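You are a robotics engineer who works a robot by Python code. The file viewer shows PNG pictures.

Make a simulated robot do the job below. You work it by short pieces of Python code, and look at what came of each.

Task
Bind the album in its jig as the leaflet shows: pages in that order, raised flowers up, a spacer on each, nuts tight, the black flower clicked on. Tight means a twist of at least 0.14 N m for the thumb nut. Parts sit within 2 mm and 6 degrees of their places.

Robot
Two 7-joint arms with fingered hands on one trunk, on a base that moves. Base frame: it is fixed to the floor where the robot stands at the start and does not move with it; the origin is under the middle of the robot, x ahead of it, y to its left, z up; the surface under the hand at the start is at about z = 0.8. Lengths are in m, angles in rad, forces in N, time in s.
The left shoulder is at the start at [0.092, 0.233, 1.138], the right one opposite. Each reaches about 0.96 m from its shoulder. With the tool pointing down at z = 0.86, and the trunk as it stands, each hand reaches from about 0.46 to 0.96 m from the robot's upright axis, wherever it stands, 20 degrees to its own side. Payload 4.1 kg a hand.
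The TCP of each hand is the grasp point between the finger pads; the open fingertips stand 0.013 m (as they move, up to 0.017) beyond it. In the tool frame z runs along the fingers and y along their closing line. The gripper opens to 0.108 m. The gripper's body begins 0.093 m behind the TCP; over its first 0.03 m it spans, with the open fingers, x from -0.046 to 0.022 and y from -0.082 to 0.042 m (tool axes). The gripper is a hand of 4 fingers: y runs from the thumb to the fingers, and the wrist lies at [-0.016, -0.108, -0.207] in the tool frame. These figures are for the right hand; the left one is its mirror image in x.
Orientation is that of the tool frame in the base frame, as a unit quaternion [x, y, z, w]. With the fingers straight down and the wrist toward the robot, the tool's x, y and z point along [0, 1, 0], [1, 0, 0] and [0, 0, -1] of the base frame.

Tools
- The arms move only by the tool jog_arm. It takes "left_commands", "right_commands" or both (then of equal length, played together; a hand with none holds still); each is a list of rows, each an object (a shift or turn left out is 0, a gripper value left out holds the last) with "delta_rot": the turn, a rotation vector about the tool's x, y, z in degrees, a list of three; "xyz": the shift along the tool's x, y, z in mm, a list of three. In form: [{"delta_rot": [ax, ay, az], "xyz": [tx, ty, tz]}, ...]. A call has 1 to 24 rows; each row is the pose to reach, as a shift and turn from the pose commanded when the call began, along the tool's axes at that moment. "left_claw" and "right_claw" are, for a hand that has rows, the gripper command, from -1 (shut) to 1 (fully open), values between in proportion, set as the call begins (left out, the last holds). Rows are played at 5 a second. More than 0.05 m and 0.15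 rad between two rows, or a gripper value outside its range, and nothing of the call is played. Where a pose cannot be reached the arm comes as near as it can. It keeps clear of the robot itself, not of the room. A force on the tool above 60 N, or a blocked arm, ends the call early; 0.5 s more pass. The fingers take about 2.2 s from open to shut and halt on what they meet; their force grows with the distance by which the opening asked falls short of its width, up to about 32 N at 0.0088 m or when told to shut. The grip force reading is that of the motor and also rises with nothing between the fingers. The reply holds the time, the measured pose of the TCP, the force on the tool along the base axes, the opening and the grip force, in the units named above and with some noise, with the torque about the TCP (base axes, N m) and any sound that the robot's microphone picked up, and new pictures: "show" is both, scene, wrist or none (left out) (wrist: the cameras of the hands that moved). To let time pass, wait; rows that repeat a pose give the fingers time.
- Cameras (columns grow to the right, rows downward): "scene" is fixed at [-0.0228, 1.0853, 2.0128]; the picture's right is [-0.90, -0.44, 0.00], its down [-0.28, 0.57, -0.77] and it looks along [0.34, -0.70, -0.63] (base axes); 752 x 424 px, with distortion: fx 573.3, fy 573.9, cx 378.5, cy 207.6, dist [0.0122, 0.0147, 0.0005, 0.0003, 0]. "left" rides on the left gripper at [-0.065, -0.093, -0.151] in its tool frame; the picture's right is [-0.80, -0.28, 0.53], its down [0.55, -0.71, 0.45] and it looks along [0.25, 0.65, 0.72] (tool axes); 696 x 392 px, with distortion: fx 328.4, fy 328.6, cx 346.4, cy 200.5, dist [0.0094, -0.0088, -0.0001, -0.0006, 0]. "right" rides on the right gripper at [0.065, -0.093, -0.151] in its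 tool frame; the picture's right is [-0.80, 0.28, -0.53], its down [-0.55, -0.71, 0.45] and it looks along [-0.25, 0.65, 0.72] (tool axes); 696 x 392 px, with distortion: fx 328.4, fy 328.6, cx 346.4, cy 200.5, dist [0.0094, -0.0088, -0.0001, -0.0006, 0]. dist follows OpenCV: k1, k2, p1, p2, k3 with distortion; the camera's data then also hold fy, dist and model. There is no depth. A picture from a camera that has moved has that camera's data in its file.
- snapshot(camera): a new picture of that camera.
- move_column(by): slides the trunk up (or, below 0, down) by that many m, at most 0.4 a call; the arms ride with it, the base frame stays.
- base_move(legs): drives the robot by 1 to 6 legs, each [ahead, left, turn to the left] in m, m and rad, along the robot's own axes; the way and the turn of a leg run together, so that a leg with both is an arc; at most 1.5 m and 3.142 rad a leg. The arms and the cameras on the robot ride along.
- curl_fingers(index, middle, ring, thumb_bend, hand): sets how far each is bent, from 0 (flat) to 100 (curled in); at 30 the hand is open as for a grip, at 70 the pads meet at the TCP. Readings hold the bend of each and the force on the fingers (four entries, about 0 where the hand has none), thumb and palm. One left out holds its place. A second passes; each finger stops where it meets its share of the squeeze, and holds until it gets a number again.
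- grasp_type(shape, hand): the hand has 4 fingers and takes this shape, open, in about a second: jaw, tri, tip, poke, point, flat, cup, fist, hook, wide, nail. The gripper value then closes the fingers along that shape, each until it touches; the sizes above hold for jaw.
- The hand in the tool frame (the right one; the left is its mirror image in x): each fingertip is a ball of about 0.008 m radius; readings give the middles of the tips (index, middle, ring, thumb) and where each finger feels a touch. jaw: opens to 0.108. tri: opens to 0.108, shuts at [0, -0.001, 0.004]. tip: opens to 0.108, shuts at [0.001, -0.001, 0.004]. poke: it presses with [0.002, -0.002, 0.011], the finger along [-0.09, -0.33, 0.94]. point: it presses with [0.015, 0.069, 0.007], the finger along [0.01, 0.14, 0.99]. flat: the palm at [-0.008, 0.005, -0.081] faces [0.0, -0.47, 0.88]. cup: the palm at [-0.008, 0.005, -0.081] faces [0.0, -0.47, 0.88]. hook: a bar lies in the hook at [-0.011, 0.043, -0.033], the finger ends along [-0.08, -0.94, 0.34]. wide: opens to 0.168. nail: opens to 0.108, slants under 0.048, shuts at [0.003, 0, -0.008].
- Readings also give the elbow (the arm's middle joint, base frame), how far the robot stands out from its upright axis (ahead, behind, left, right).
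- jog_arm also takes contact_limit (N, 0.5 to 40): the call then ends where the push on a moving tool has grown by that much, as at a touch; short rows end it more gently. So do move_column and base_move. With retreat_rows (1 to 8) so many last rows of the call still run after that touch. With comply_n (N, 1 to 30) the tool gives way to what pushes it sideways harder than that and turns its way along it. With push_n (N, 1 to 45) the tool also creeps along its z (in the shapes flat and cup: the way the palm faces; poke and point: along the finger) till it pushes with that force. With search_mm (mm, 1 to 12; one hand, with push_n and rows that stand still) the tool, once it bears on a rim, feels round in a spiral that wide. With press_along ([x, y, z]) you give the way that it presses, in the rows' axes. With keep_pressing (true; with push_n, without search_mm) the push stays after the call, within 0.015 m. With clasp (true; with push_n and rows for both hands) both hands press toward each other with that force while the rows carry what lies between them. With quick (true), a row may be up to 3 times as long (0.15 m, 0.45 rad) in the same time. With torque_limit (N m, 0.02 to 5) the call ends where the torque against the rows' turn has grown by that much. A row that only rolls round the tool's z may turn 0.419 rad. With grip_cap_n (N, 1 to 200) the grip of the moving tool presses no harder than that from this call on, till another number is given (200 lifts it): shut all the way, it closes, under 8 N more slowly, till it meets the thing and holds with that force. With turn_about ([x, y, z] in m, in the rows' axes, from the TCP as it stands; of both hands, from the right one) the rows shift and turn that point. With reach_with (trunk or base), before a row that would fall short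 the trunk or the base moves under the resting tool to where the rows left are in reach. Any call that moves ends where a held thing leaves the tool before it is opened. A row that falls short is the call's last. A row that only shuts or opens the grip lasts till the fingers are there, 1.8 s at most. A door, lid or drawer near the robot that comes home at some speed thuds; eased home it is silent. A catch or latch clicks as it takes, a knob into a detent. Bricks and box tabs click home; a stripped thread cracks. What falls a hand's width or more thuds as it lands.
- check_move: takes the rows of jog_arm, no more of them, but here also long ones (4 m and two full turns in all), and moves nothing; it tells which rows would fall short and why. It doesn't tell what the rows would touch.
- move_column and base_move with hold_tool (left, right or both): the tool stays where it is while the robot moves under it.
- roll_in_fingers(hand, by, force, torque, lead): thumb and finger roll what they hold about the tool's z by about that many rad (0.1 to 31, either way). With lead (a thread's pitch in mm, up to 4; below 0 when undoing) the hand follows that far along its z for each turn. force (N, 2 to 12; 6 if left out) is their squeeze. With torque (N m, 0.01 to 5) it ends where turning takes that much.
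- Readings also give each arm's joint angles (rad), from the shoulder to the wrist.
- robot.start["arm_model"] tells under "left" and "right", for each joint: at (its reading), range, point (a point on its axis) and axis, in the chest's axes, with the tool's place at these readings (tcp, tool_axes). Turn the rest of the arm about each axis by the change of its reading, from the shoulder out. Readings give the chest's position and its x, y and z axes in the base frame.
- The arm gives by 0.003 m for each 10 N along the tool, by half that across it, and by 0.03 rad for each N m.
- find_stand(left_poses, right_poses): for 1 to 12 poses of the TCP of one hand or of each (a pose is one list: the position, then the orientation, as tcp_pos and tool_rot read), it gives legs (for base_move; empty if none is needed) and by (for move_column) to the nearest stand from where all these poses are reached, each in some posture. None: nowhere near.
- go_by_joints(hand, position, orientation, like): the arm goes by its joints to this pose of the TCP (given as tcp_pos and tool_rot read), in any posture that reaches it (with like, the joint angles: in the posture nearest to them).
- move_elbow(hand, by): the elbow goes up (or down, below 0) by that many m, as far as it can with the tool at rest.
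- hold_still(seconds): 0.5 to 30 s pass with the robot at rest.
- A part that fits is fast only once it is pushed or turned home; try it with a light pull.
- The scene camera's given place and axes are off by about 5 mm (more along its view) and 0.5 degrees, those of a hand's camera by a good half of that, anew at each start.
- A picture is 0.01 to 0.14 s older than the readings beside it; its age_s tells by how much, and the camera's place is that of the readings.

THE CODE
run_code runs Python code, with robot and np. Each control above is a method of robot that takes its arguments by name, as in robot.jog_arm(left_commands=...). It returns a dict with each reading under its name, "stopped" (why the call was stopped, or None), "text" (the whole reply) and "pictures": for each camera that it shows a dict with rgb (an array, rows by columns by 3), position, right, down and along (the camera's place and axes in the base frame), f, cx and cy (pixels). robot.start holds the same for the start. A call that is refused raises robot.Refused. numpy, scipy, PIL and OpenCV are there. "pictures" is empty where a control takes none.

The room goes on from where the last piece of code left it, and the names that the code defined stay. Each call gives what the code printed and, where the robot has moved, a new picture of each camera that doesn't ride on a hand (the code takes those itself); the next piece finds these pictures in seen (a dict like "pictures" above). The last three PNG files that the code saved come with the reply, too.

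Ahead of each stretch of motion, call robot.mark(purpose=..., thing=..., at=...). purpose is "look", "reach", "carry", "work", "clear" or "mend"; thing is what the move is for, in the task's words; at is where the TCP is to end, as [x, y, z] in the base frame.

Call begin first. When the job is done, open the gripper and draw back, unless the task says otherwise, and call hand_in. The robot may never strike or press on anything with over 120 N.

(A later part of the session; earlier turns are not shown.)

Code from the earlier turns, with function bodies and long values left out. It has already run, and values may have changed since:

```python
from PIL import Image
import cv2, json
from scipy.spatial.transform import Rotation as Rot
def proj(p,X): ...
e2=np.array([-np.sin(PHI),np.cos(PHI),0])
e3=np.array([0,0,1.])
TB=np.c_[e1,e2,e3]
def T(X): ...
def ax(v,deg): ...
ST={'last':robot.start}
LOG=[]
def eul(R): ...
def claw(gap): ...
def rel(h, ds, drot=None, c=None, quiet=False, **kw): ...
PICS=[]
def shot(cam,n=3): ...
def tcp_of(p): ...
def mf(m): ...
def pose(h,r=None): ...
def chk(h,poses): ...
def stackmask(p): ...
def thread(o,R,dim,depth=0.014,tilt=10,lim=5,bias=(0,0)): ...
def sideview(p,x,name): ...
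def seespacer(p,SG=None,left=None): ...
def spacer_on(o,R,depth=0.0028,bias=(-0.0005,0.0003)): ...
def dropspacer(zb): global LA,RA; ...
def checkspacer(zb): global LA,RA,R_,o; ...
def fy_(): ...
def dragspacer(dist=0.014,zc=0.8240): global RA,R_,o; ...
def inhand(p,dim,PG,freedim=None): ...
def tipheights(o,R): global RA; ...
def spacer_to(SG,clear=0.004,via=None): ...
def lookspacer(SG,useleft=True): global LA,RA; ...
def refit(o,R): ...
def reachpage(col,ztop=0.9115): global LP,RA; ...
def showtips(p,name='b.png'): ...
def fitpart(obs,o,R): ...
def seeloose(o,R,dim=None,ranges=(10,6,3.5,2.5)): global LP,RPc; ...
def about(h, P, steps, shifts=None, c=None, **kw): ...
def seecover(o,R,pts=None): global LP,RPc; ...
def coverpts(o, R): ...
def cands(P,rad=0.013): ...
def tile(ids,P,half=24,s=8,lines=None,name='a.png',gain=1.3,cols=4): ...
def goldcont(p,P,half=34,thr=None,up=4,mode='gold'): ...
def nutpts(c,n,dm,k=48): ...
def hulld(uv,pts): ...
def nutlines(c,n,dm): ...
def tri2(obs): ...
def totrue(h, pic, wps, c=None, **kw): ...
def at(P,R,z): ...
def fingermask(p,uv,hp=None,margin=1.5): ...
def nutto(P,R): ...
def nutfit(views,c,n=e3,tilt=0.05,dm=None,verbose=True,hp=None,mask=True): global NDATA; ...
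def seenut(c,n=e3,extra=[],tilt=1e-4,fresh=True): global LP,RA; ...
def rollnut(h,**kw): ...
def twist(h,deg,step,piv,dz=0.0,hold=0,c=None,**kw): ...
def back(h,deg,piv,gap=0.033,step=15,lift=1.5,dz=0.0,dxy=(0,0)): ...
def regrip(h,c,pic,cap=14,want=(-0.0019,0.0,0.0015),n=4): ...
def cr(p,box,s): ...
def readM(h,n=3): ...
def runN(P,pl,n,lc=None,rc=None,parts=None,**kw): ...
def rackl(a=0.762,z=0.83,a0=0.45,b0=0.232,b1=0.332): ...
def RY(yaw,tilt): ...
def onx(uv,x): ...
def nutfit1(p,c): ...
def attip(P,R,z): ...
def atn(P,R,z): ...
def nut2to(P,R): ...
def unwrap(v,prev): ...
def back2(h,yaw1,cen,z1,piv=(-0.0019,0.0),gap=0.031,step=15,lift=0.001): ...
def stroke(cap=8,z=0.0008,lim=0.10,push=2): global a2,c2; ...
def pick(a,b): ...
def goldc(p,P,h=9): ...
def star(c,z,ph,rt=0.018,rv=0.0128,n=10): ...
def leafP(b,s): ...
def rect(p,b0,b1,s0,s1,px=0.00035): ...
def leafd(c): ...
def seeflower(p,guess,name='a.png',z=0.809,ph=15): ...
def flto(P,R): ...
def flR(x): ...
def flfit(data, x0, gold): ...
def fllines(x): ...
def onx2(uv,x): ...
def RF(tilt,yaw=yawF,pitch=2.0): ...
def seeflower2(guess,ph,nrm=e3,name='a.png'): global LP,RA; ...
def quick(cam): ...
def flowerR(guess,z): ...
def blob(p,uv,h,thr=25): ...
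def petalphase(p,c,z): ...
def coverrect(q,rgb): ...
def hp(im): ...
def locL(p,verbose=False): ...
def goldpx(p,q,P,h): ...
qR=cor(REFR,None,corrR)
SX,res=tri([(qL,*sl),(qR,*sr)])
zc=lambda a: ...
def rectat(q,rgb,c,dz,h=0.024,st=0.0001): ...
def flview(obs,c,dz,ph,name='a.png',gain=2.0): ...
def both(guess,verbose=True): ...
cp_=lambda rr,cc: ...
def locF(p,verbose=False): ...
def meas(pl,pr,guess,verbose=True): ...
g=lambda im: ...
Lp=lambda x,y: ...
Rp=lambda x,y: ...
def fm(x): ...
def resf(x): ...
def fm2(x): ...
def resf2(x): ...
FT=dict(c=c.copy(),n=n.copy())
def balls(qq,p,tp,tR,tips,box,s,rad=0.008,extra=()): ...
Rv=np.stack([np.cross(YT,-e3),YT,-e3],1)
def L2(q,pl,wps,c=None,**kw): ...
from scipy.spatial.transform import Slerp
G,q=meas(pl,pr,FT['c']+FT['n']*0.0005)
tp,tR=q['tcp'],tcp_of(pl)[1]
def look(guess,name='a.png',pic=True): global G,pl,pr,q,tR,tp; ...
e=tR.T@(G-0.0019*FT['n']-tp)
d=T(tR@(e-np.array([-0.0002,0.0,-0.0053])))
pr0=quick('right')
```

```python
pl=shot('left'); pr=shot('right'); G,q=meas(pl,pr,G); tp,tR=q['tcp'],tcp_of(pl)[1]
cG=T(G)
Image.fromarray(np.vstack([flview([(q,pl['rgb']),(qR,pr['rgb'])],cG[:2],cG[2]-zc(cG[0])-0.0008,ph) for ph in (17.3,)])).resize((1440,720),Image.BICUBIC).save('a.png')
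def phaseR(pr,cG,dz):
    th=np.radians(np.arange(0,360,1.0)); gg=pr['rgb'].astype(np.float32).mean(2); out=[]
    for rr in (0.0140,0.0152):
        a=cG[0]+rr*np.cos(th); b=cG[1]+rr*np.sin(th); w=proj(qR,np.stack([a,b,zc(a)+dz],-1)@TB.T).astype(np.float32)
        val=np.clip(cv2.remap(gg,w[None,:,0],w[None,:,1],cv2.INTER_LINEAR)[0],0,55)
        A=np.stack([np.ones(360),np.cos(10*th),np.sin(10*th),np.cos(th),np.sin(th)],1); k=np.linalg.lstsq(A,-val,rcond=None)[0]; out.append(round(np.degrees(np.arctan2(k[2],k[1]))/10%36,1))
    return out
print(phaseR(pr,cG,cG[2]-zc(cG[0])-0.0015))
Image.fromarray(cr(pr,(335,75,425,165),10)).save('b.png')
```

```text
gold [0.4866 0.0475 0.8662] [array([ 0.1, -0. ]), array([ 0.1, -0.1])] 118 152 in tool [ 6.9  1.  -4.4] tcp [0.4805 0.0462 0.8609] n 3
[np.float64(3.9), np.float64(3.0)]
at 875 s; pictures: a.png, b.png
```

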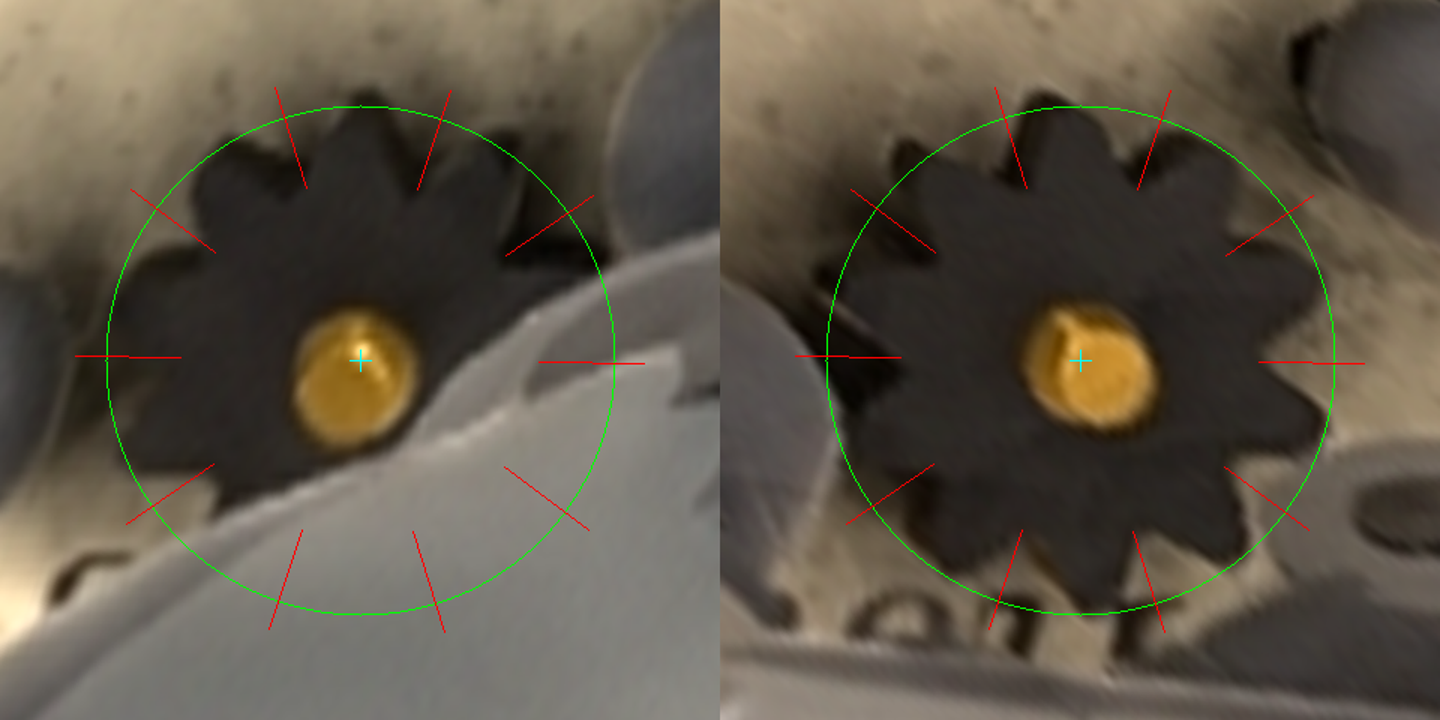

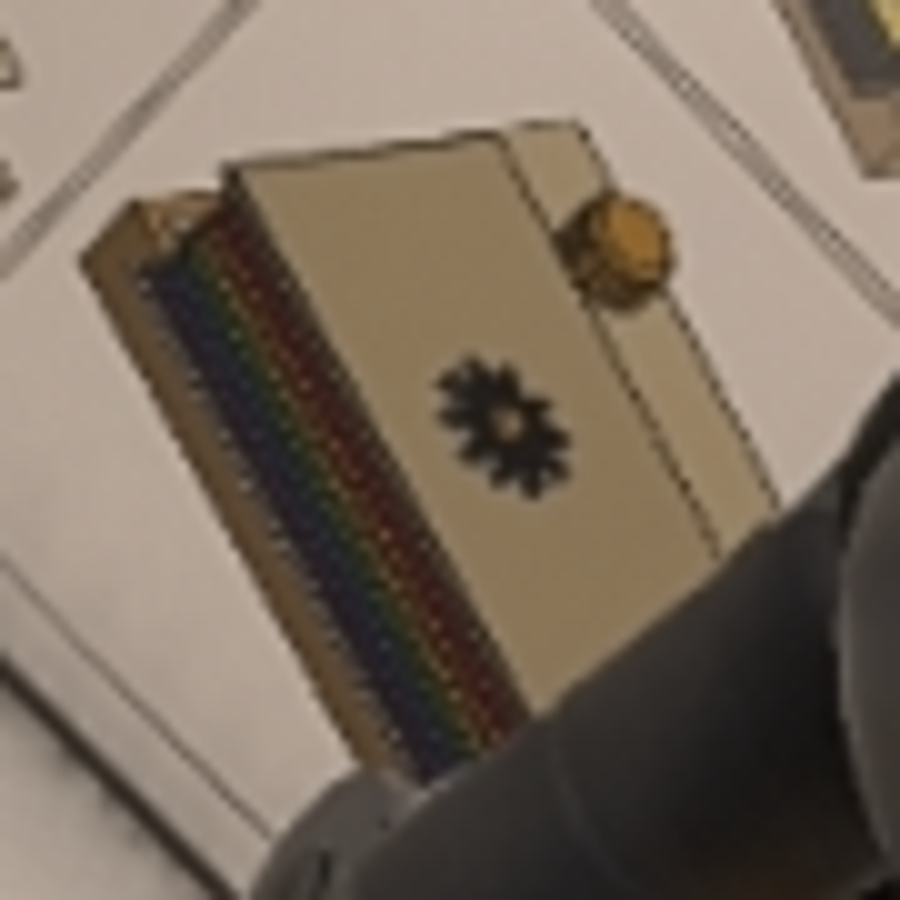

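```python
FC=G-e3*0.0005; FC[:2]=(0.5*(G+SX))[:2]
RP=Rv@Rot.from_rotvec([np.radians(-1.0),0,0]).as_matrix(); RP=ax(e2,1.5)@RP; print(eul(RP),T(RP[:,2]))
tg=FC-RP@np.array([-0.001,-0.0005,0.0025])+e3*0.0035; print(T(tg))
S=Slerp([0,1],Rot.from_matrix([tR,RP])); wps=[]
for f,fz in [(0.1,0.4),(0.4,0.8),(0.75,1.05),(1,1.1)]:
    P=tp+(tg-tp)*f; P[2]=tp[2]+(tg[2]-tp[2])*fz; wps.append((P,S(f).as_matrix()))
print(chk('left',wps+[(tg,ax(e3,16)@RP)])[:60])
robot.mark(purpose='reach',thing='black flower',at=[float(v) for v in tg])
r=L2(q,pl,wps)
r=rel('left',[(0,0,0)],c=claw(0.010),grip_cap_n=200)
pl=quick('left'); pr=quick('right'); q=locF(pl,True); tp,tR=q['tcp'],tcp_of(pl)[1]
print('flower in tool',(tR.T@(FC-tp)*1000).round(1),r['left_fingertips'])
tips=r['left_fingertips']; tips=[tips[0],tips[3]]
Image.fromarray(np.hstack([balls(q,pl,tp,tR,tips,(290,195,410,345),6),balls(qR,pr,tp,tR,tips,(15,0,155,150),6)])).save('a.png')
```

```text
[  0.49 -69.96  -1.41] [-0.02019716 -0.0163967  -0.99966155]
[0.48758917 0.04728306 0.87167697]
every row is in reach
left fingertips at the last pose, as n
left t 876.7 T [0.4873 0.0464 0.8725] pyr [  0.67 -70.01  -1.51] F [-0.8 -0.6 -0.1] M [-0.04 -0.01 -0.02] gap 0.0392 ff [0.1, 0.0, 0.0, 0.0, 0.0, 0.0] stop None
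left t 878.1 T [0.4873 0.0463 0.8723] pyr [  0.66 -70.01  -1.47] F [ 0.3 -0.1  0.1] M [0.01 0.01 0.01] gap 0.0095 ff [0.0, 0.1, 0.0, 0.0, 0.0, 0.0] stop None
[0.97, 0.71, 0.94, 0.9, 0.51, 0.97, 0.18, 0.76]
flower in tool [-0.6 -1.1  7.2] [[-0.0033, 0.0119, -0.0092], [0.0088, -0.0039, -0.0507], [0.027, -0.0076, -0.0595], [-0.0019, -0.012, -0.0098]]
at 878 s; pictures: scene, a.png
```

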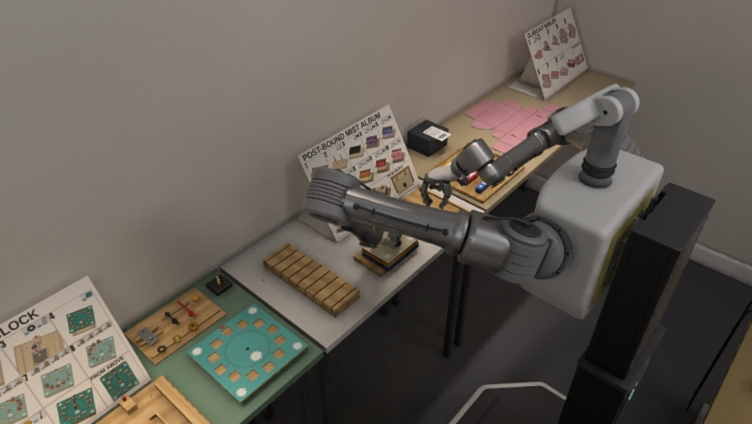

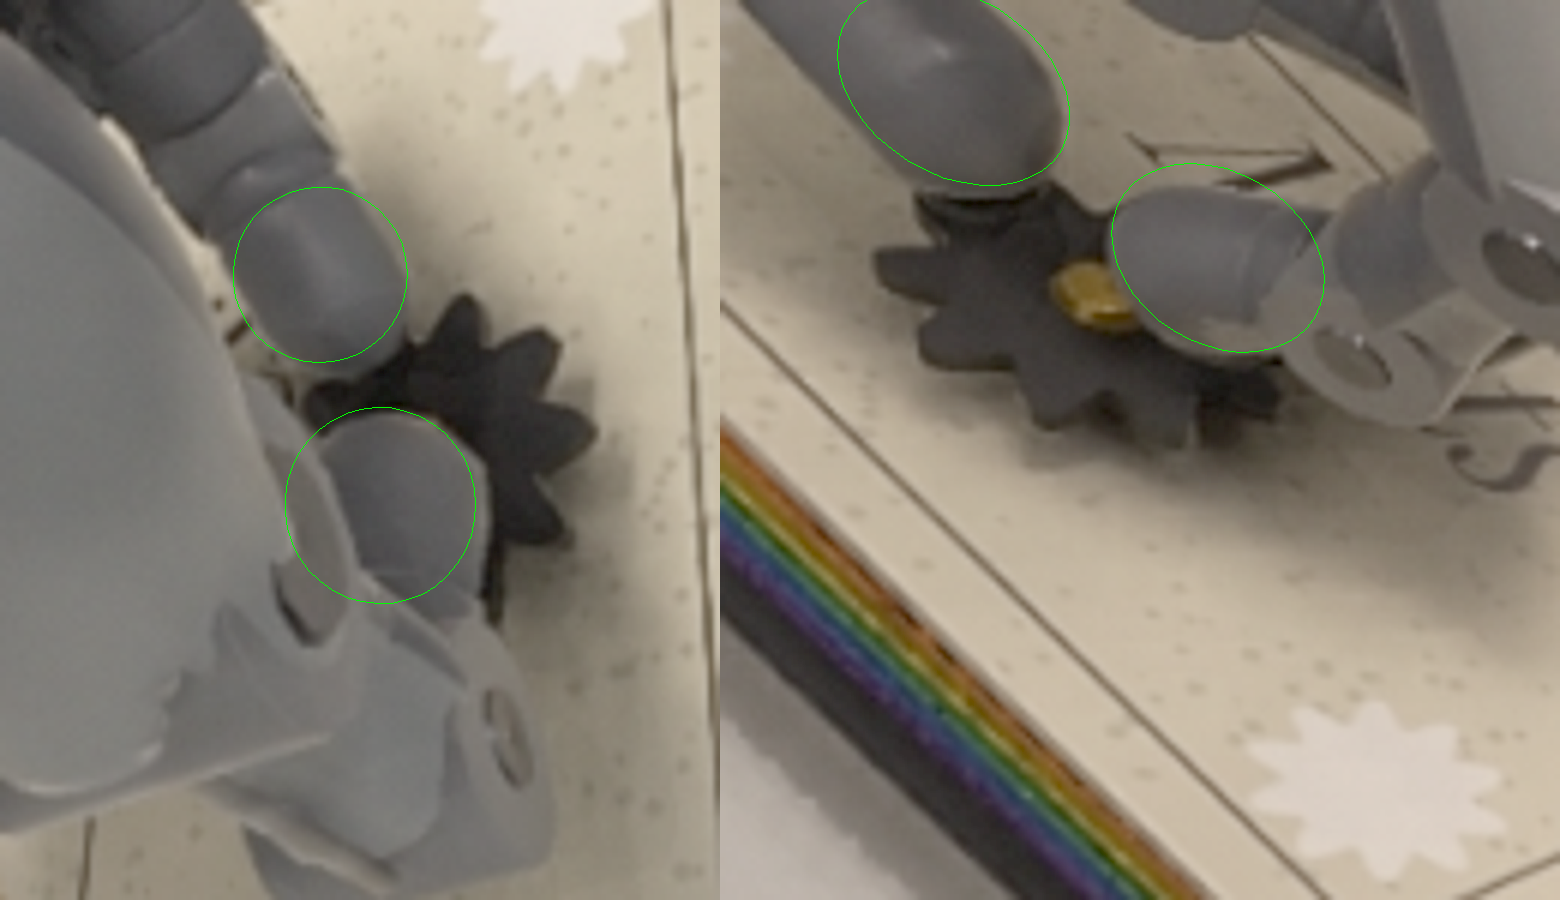

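```python
d=T(tR@np.array([0.0024,-0.0010,0.0042])); print(d)
robot.mark(purpose='work',thing='black flower',at=[float(v) for v in FC+e3*0.001])
r=rel('left',[d*[0.6,0.6,0.5],d])
r=rel('left',[(0,0,0)]*5,push_n=1.5)
def look2(name='a.png'):
    global pl,pr,q,tp,tR
    pl=quick('left'); pr=quick('right'); q=locF(pl); tp,tR=q['tcp'],tcp_of(pl)[1]
    print('tcp',T(tp).round(4),q['n'],'flower in tool',(tR.T@(FC-tp)*1000).round(1),ST['last'].get('left_touch'))
    Image.fromarray(np.vstack([np.hstack([g(cr(pl,(320,210,400,290),6)),g(cr(pr,(35,15,115,95),6))]),flview([(q,pl['rgb']),(qR,pr['rgb'])],T(FC)[:2],0.0082,17.3)])).resize((1440,1440),Image.BICUBIC).save(name)
look2()
```

```text
[ 0.00182798  0.00167767 -0.00427129]
left t 878.7 T [0.4886 0.0489 0.8693] pyr [  0.67 -69.98  -1.51] F [-0.2 -0.1 -0.3] M [-0.    0.01  0.  ] gap 0.0096 ff [0.1, 0.0, 0.1, 0.1, 0.0, 0.0] stop None
left t 880.1 T [0.4888 0.0503 0.8662] pyr [  0.66 -69.88  -1.49] F [-0.1 -0.   1. ] M [-0.04  0.02  0.04] gap 0.0097 ff [1.4, 0.1, 0.0, 0.1, 0.2, 0.0] stop None
  extra {'left_touch': [[-0.0066, 0.0107, 0.002], None, None, None]}
tcp [0.4834 0.0547 0.8801] 6 flower in tool [ 0.7  7.7 14.5] [[-0.0066, 0.0107, 0.002], None, None, None]
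at 880 s; pictures: scene, a.png
```

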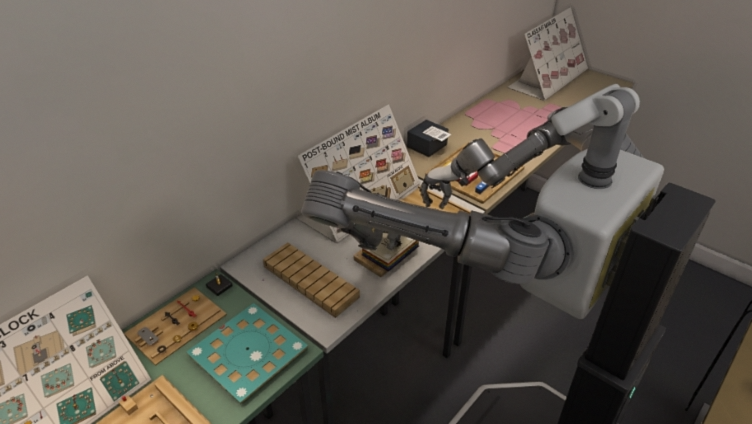

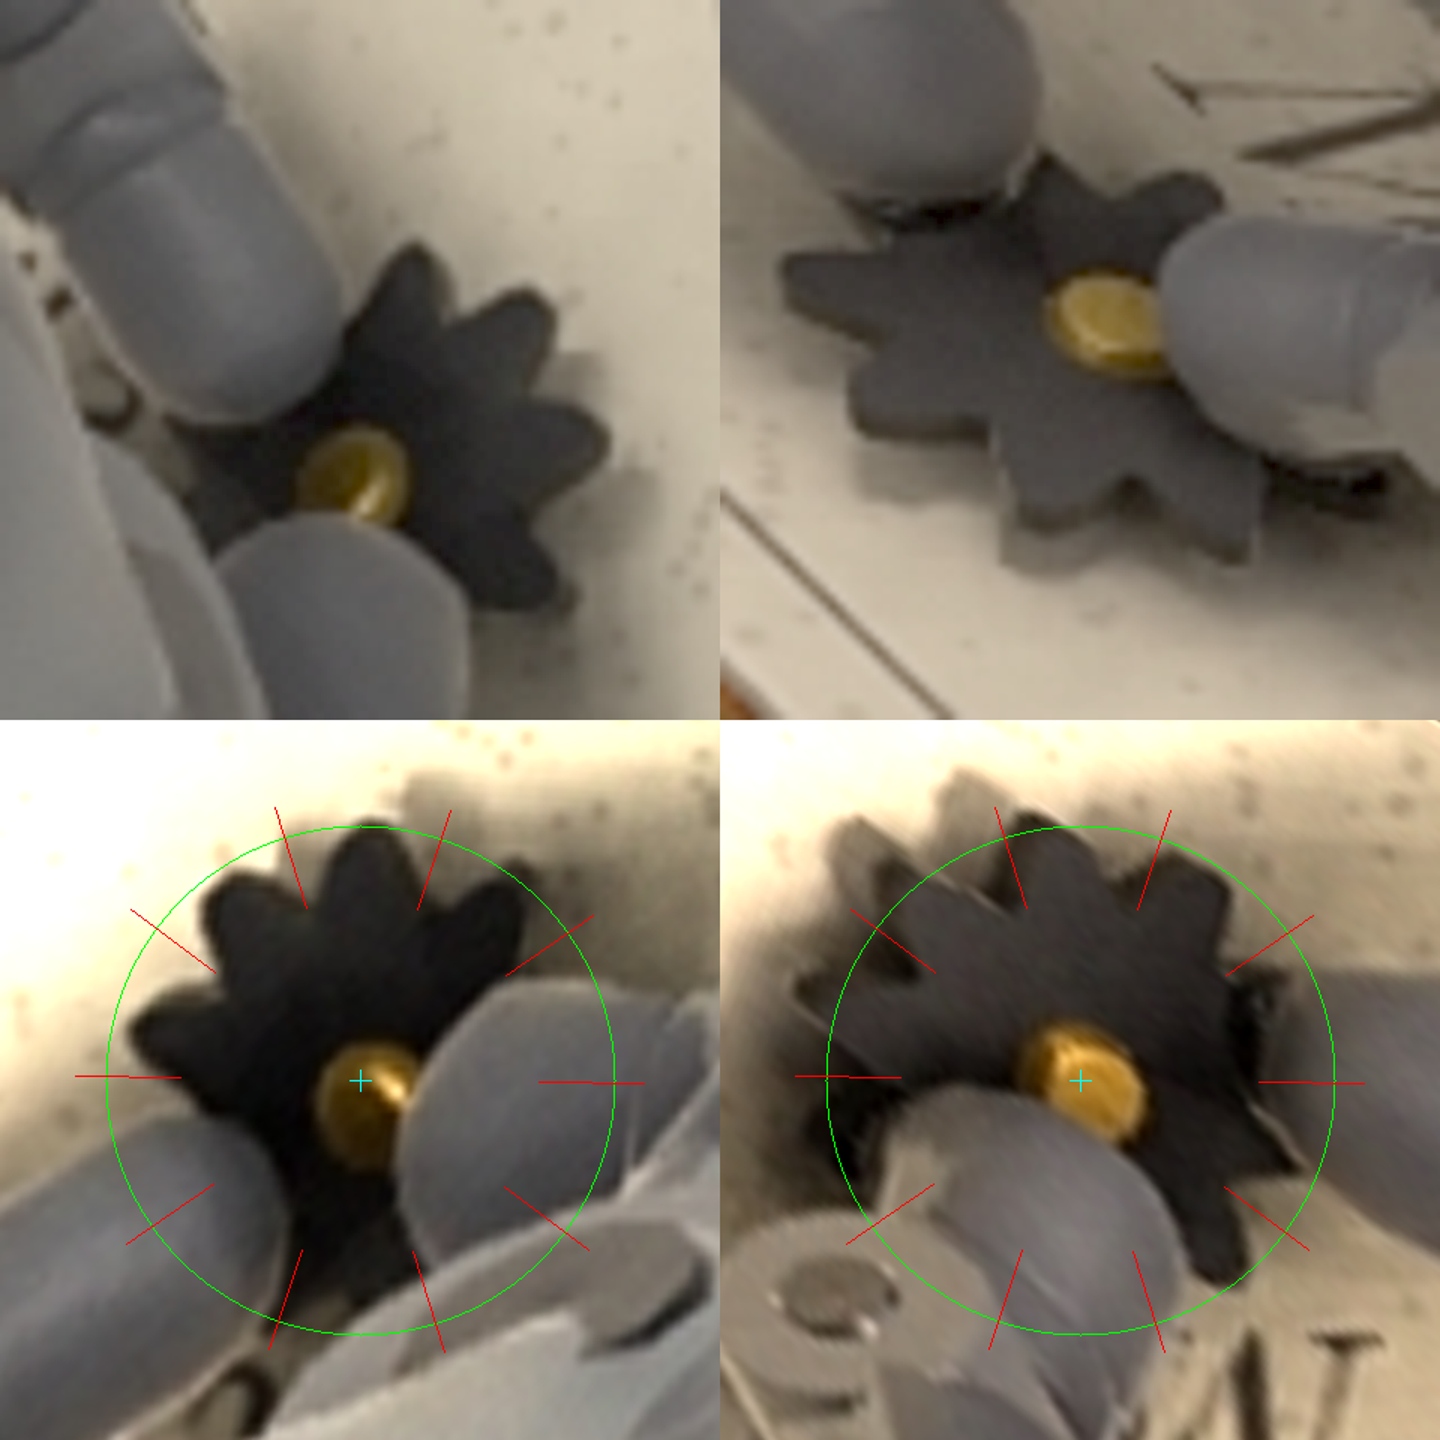

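```python
p,R=pose('left'); PV=p+R@np.array([-0.0034,0.0021,0.001])
r=about('left',PV,[(0,0,a) for a in (3,7,11,14)],push_n=1.5)
def lookR(name='a.png',dz=0.0082):
    global pr,pl
    pr=quick('right'); pl=quick('left')
    Image.fromarray(np.hstack([g(cr(pl,(320,210,400,290),6)),g(cr(pr,(35,15,115,95),6)),flview([(qR,pr['rgb'])],T(FC)[:2],dz,17.3,gain=1.5)])).resize((1800,600),Image.BICUBIC).save(name)
lookR()
```

```text
left t 881.3 T [0.4869 0.0504 0.8669] pyr [  0.47 -56.01  -1.72] F [ 0.  -0.1  2.8] M [-0.05  0.01  0.02] gap 0.0102 ff [2.5, 0.0, 0.1, 0.0, 0.0, 0.0] stop None
  extra {'left_touch': [[-0.0064, 0.0095, 0.0007], None, None, None], 'heard': 'snap'}
at 881 s; pictures: scene, a.png
```

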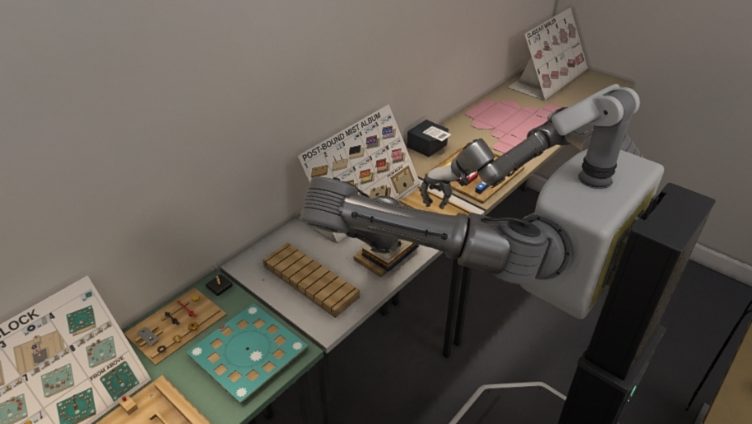

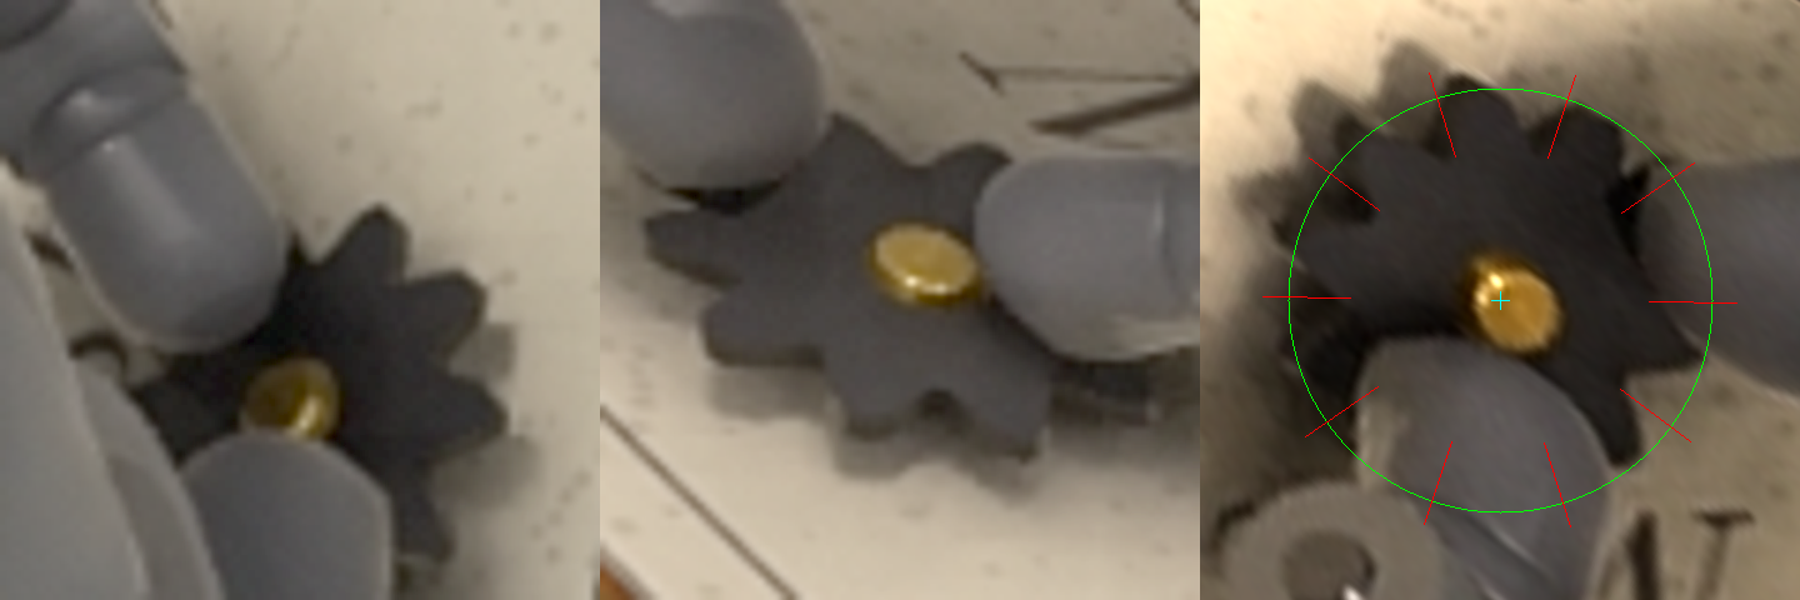

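```python
print([(r['t'],r['heard']) for r in LOG if 'heard' in r]); print(ST['last']['text'][-600:])
pr=shot('right'); pl=shot('left'); q=locF(pl,True); print(q['n'],T(q['x'][:3]*1000) if q['n'] else '')
old=PICS[-3]; print(old['cam'])
for p_ in (old,pr): print(goldpx(p_,qR,FC,12))
print(proj(qR,FC),proj(qR,FC-e3*0.001))
Image.fromarray(np.hstack([g(cr(old,(35,15,115,95),11)),g(cr(pr,(35,15,115,95),11))])).save('a.png')
```

```text
[(881.3, 'snap')]
0, 0.0, 0.0, 0.1, 0.0]
right_fingertips: [[0.0094, 0.02, 0.0039], [-0.01, 0.0199, 0.004], [-0.0267, -0.0076, -0.0599], [-0.0001, -0.0202, 0.0039]]
right_joint angles: [0.845, 1.007, -1.229, 2.313, 0.471, -1.292, 1.309]
right_elbow: [0.1241, -0.5635, 1.1028]
left joints allow a turn about the tool's z of: [6.283, -2.269]
trunk travel left (down, up): [-0.726, 0.214]
robot x, y, heading: [-0.0554, 0.0137, -0.268]
stands out: [0.613, 0.289, 0.488, 0.579]
chest position: [-0.0539, 0.0146, 1.2203]
chest axes: [[0.9652, -0.2614, -0.0037], [0.2614, 0.9652, 0.0006], [0.0035, -0.0016, 1.0]]
heard: snap
[0.97, 0.74, 0.74, 0.85, 0.53, 0.96, 0.15, 0.3]
2 [ 0.70639326 -0.6748325   0.45224968]
right
(array([78.35840512, 49.0831482 ]), np.float64(152.44294876488118))
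(array([77.89495366, 50.10746879]), np.float64(137.44509574274417))
[[78.24865915 49.87370687]] [[78.33995592 51.18197403]]
at 881 s; pictures: a.png
```

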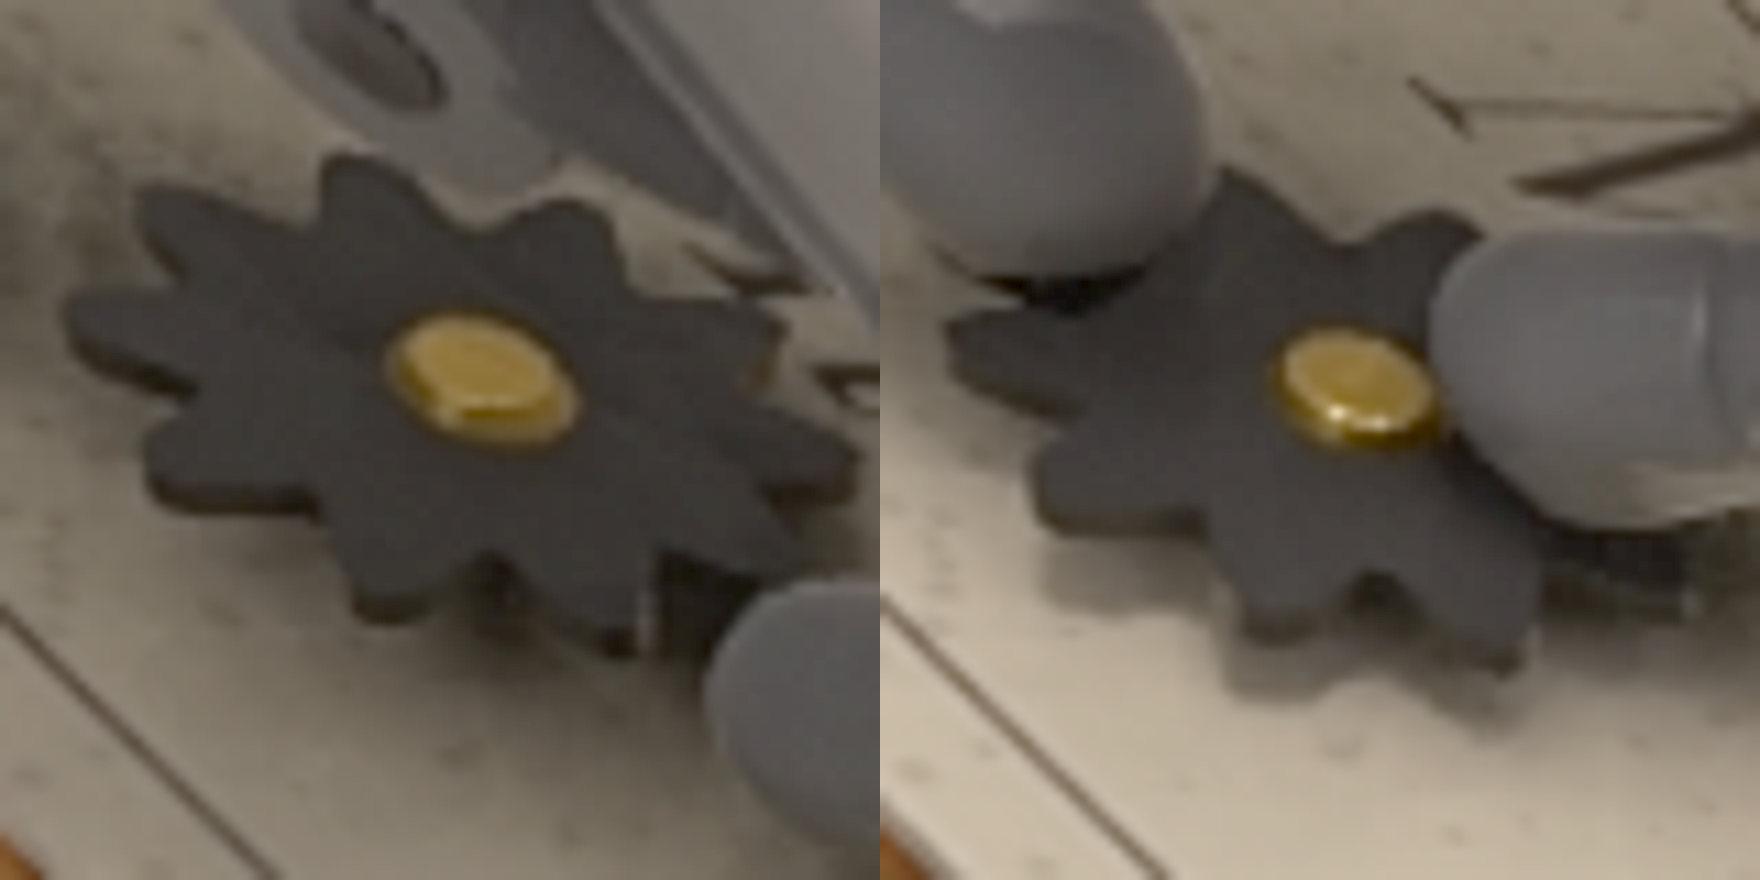

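```python
robot.mark(purpose='work',thing='black flower',at=[float(v) for v in FC])
r=rel('left',[(0,0,0)]*3,push_n=7)
pr=quick('right'); print(goldpx(pr,qR,FC,12))
FH=FC-e3*0.0013
p,R=pose('left'); print('flower in tool (reading frame)',(R.T@(FH-p)*1000).round(1))
robot.mark(purpose='reach',thing='black flower',at=[float(v) for v in FH-e3*0.003])
r=rel('left',[(0,0,0.003),(0,0,0.005)])
r=rel('left',[(0,-0.001,0.0005),(0,-0.002,0.0005),(0,-0.002,0),(0,-0.002,-0.002)],c=claw(0.043))
look(FH+e3*0.0005); print(T(G-SX).round(4))
```

```text
left t 882.2 T [0.4864 0.049  0.866 ] pyr [  0.53 -56.03  -1.53] F [ 0.5 -0.1  4. ] M [-0.03  0.02  0.01] gap 0.0123 ff [3.2, 0.1, 0.1, 0.0, 2.3, 0.1] stop None
  extra {'left_touch': [[-0.0066, 0.0099, 0.0], None, None, [-0.0062, -0.0097, -0.0006]]}
(array([78.48765287, 50.62887581]), np.float64(143.24672527411718))
flower in tool (reading frame) [-0.8  1.3  1.6]
left t 883.3 T [0.4874 0.0501 0.867 ] pyr [  0.41 -55.98  -1.63] F [-0.9  0.7  0.8] M [-0.01  0.01 -0.01] gap 0.009 ff [1.2, 0.0, 0.0, 0.0, 0.0, 0.0] stop stopped in row 2 (left hand): the held thing left the tool; the commanded pose is now the measured one
  extra {'left_touch': [[-0.0072, 0.0089, 0.0003], None, None, None], 'stopped in row 2 (left hand)': 'the held thing left the tool; the commanded pose is now the measured one'}
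left t 884.5 T [0.4876 0.0475 0.864 ] pyr [  0.33 -56.07  -1.55] F [-0.  -1.   0.2] M [ 0.01  0.   -0.01] gap 0.0437 ff [0.0, 0.0, 0.0, 0.1, 0.0, 0.0] stop None
gold [0.4861 0.0472 0.8653] [array([-0.3, -0.1]), array([-0.2,  0.2])] 128 142 in tool [-1.7 -1.3 -1.2] tcp [0.4882 0.0471 0.8641] n 3
[[-0.0003, 0.0289, -0.0065], [0.0009, -0.0302, -0.0087]] None
[-0.0001 -0.0001  0.0073]
at 884 s; pictures: scene, a.png
```

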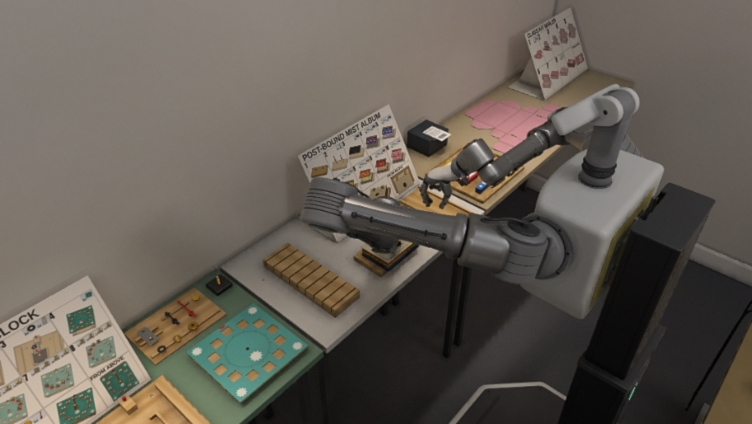

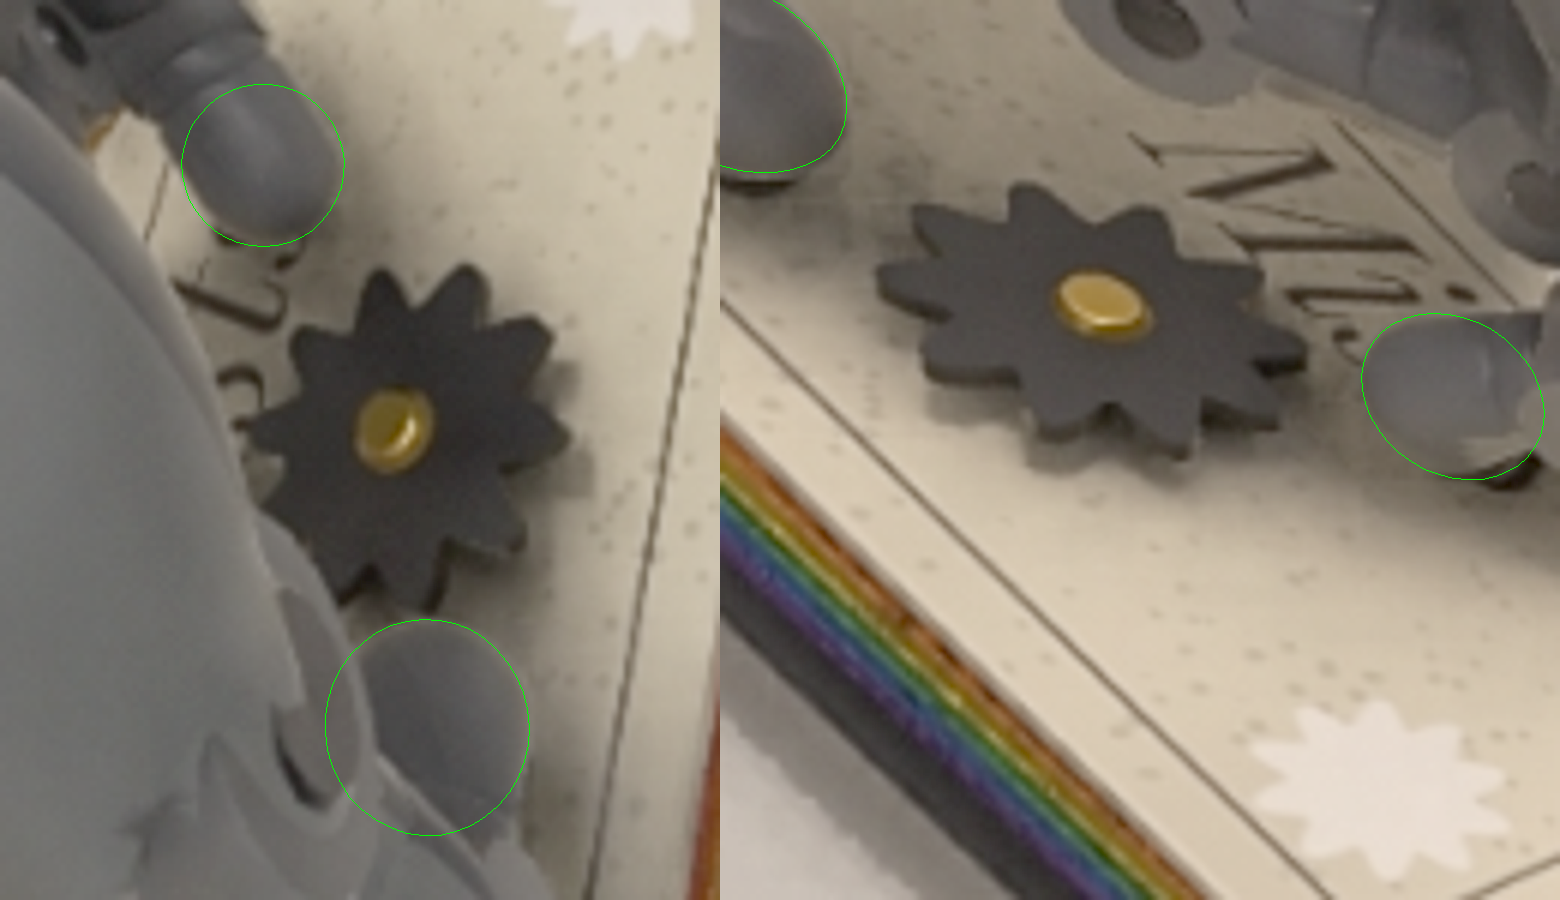

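```python
FH=G.copy()
d=T(tR@np.array([-0.0012,-0.0008,0.0042])); print(d)
r=rel('left',[d*0.6,d],c=claw(0.038))
r=rel('left',[(0,0,0)],c=-1,grip_cap_n=4)
look(FH); print(T(G-SX).round(4)); G0=G.copy(); prA=pr
```

```text
[-1.52272635e-03 -8.97095533e-05 -4.17052235e-03]
left t 885.3 T [0.4841 0.0473 0.8606] pyr [  0.42 -56.06  -1.63] F [ 0.3  0.1 -0.6] M [ 0.03 -0.02 -0.01] gap 0.0379 ff [0.0, 0.1, 0.0, 0.0, 0.0, 0.1] stop None
left t 886.4 T [0.4842 0.0473 0.8608] pyr [  0.42 -56.05  -1.63] F [0.3 0.1 0.6] M [ 0.   -0.01  0.02] gap 0.0296 ff [2.6, 0.1, 0.0, 0.1, 2.2, 0.0] stop None
  extra {'left_touch': [[-0.0024, 0.0167, -0.0047], None, None, [0.0013, -0.0158, -0.0055]]}
gold [0.4861 0.0474 0.8653] [array([-0.2, -0. ]), array([-0.1,  0.1])] 134 140 in tool [ 0.6 -0.5 -5. ] tcp [0.4858 0.0465 0.8604] n 3
[[-0.0012, 0.0221, -0.0079], [0.0, -0.0218, -0.0085]] [[-0.0024, 0.0167, -0.0047], None, None, [0.0013, -0.0158, -0.0055]]
[-0.0001  0.0001  0.0072]
at 886 s; pictures: scene, a.png
```

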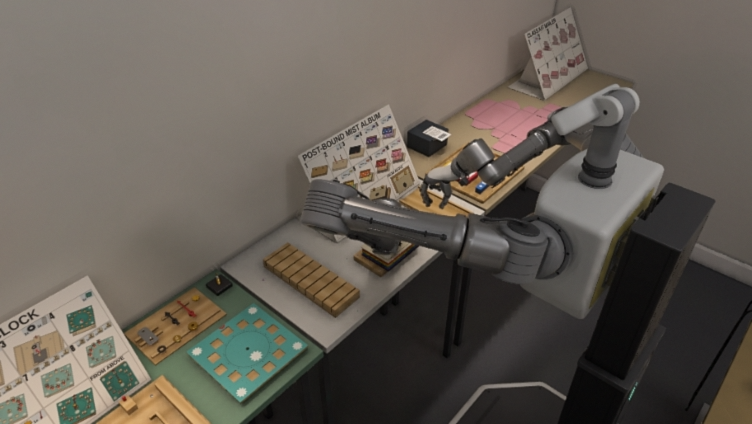

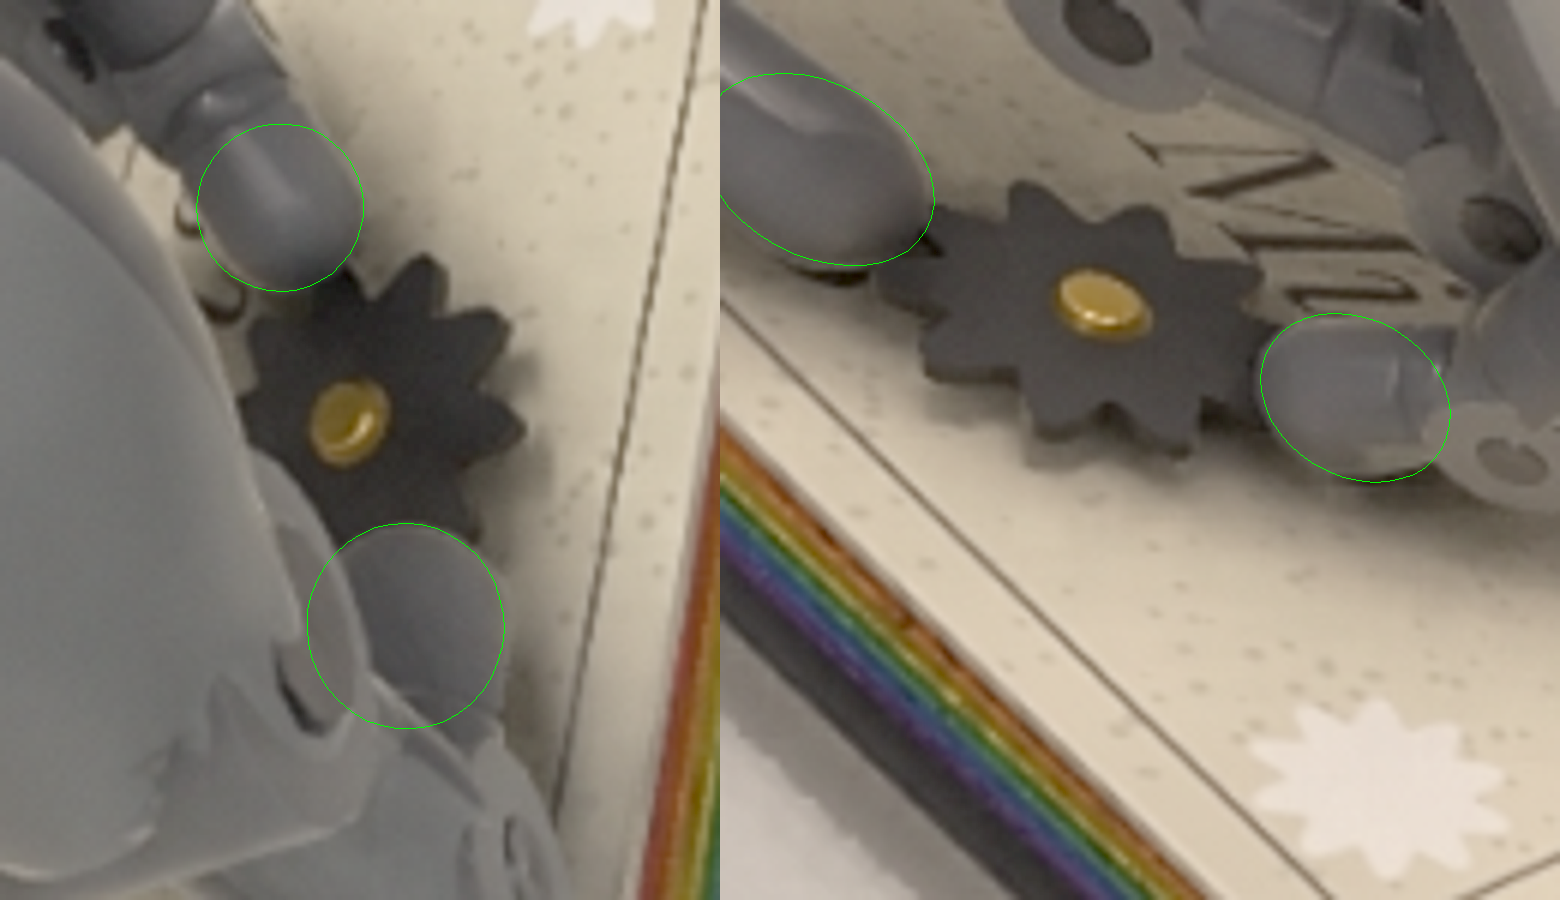

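```python
robot.mark(purpose='work',thing='black flower',at=[float(v) for v in tp])
p,R=pose('left'); PV=p+R@np.array([0.0,0.0,-0.005])
r=about('left',PV,[(0,0,a) for a in (2.5,5,8,11,13.5)],torque_limit=0.06)
look(FH); cG=T(G); print(T(G-SX).round(4),phaseR(prA,cG,cG[2]-zc(cG[0])-0.0015),phaseR(pr,cG,cG[2]-zc(cG[0])-0.0015))
Image.fromarray(flview([(qR,prA['rgb']),(qR,pr['rgb'])],T(SX)[:2],0.0074,17.3,gain=1.5)).resize((1440,720),Image.BICUBIC).save('b.png')
```

```text
left t 887.7 T [0.4831 0.0454 0.8615] pyr [  0.25 -42.56  -1.78] F [ 0.8 -1.7  2.4] M [-0.01  0.05 -0.06] gap 0.027 ff [3.4, 0.0, 0.0, 0.0, 2.7, 0.1] stop None
  extra {'left_touch': [[-0.0023, 0.0167, -0.0038], None, None, [-0.0002, -0.0159, -0.0039]]}
gold [0.4861 0.0473 0.8655] [array([-0.2, -0.1]), array([-0.1,  0.1])] 122 139 in tool [ 0.7  0.1 -3.4] tcp [0.4856 0.0467 0.8621] n 3
[[-0.0018, 0.0208, -0.0083], [-0.0002, -0.0206, -0.0091]] [[-0.0023, 0.0167, -0.0038], None, None, [-0.0002, -0.0159, -0.0039]]
[-0.0001  0.      0.0075] [np.float64(10.3), np.float64(4.5)] [np.float64(22.5), np.float64(6.8)]
at 888 s; pictures: scene, a.png, b.png
```

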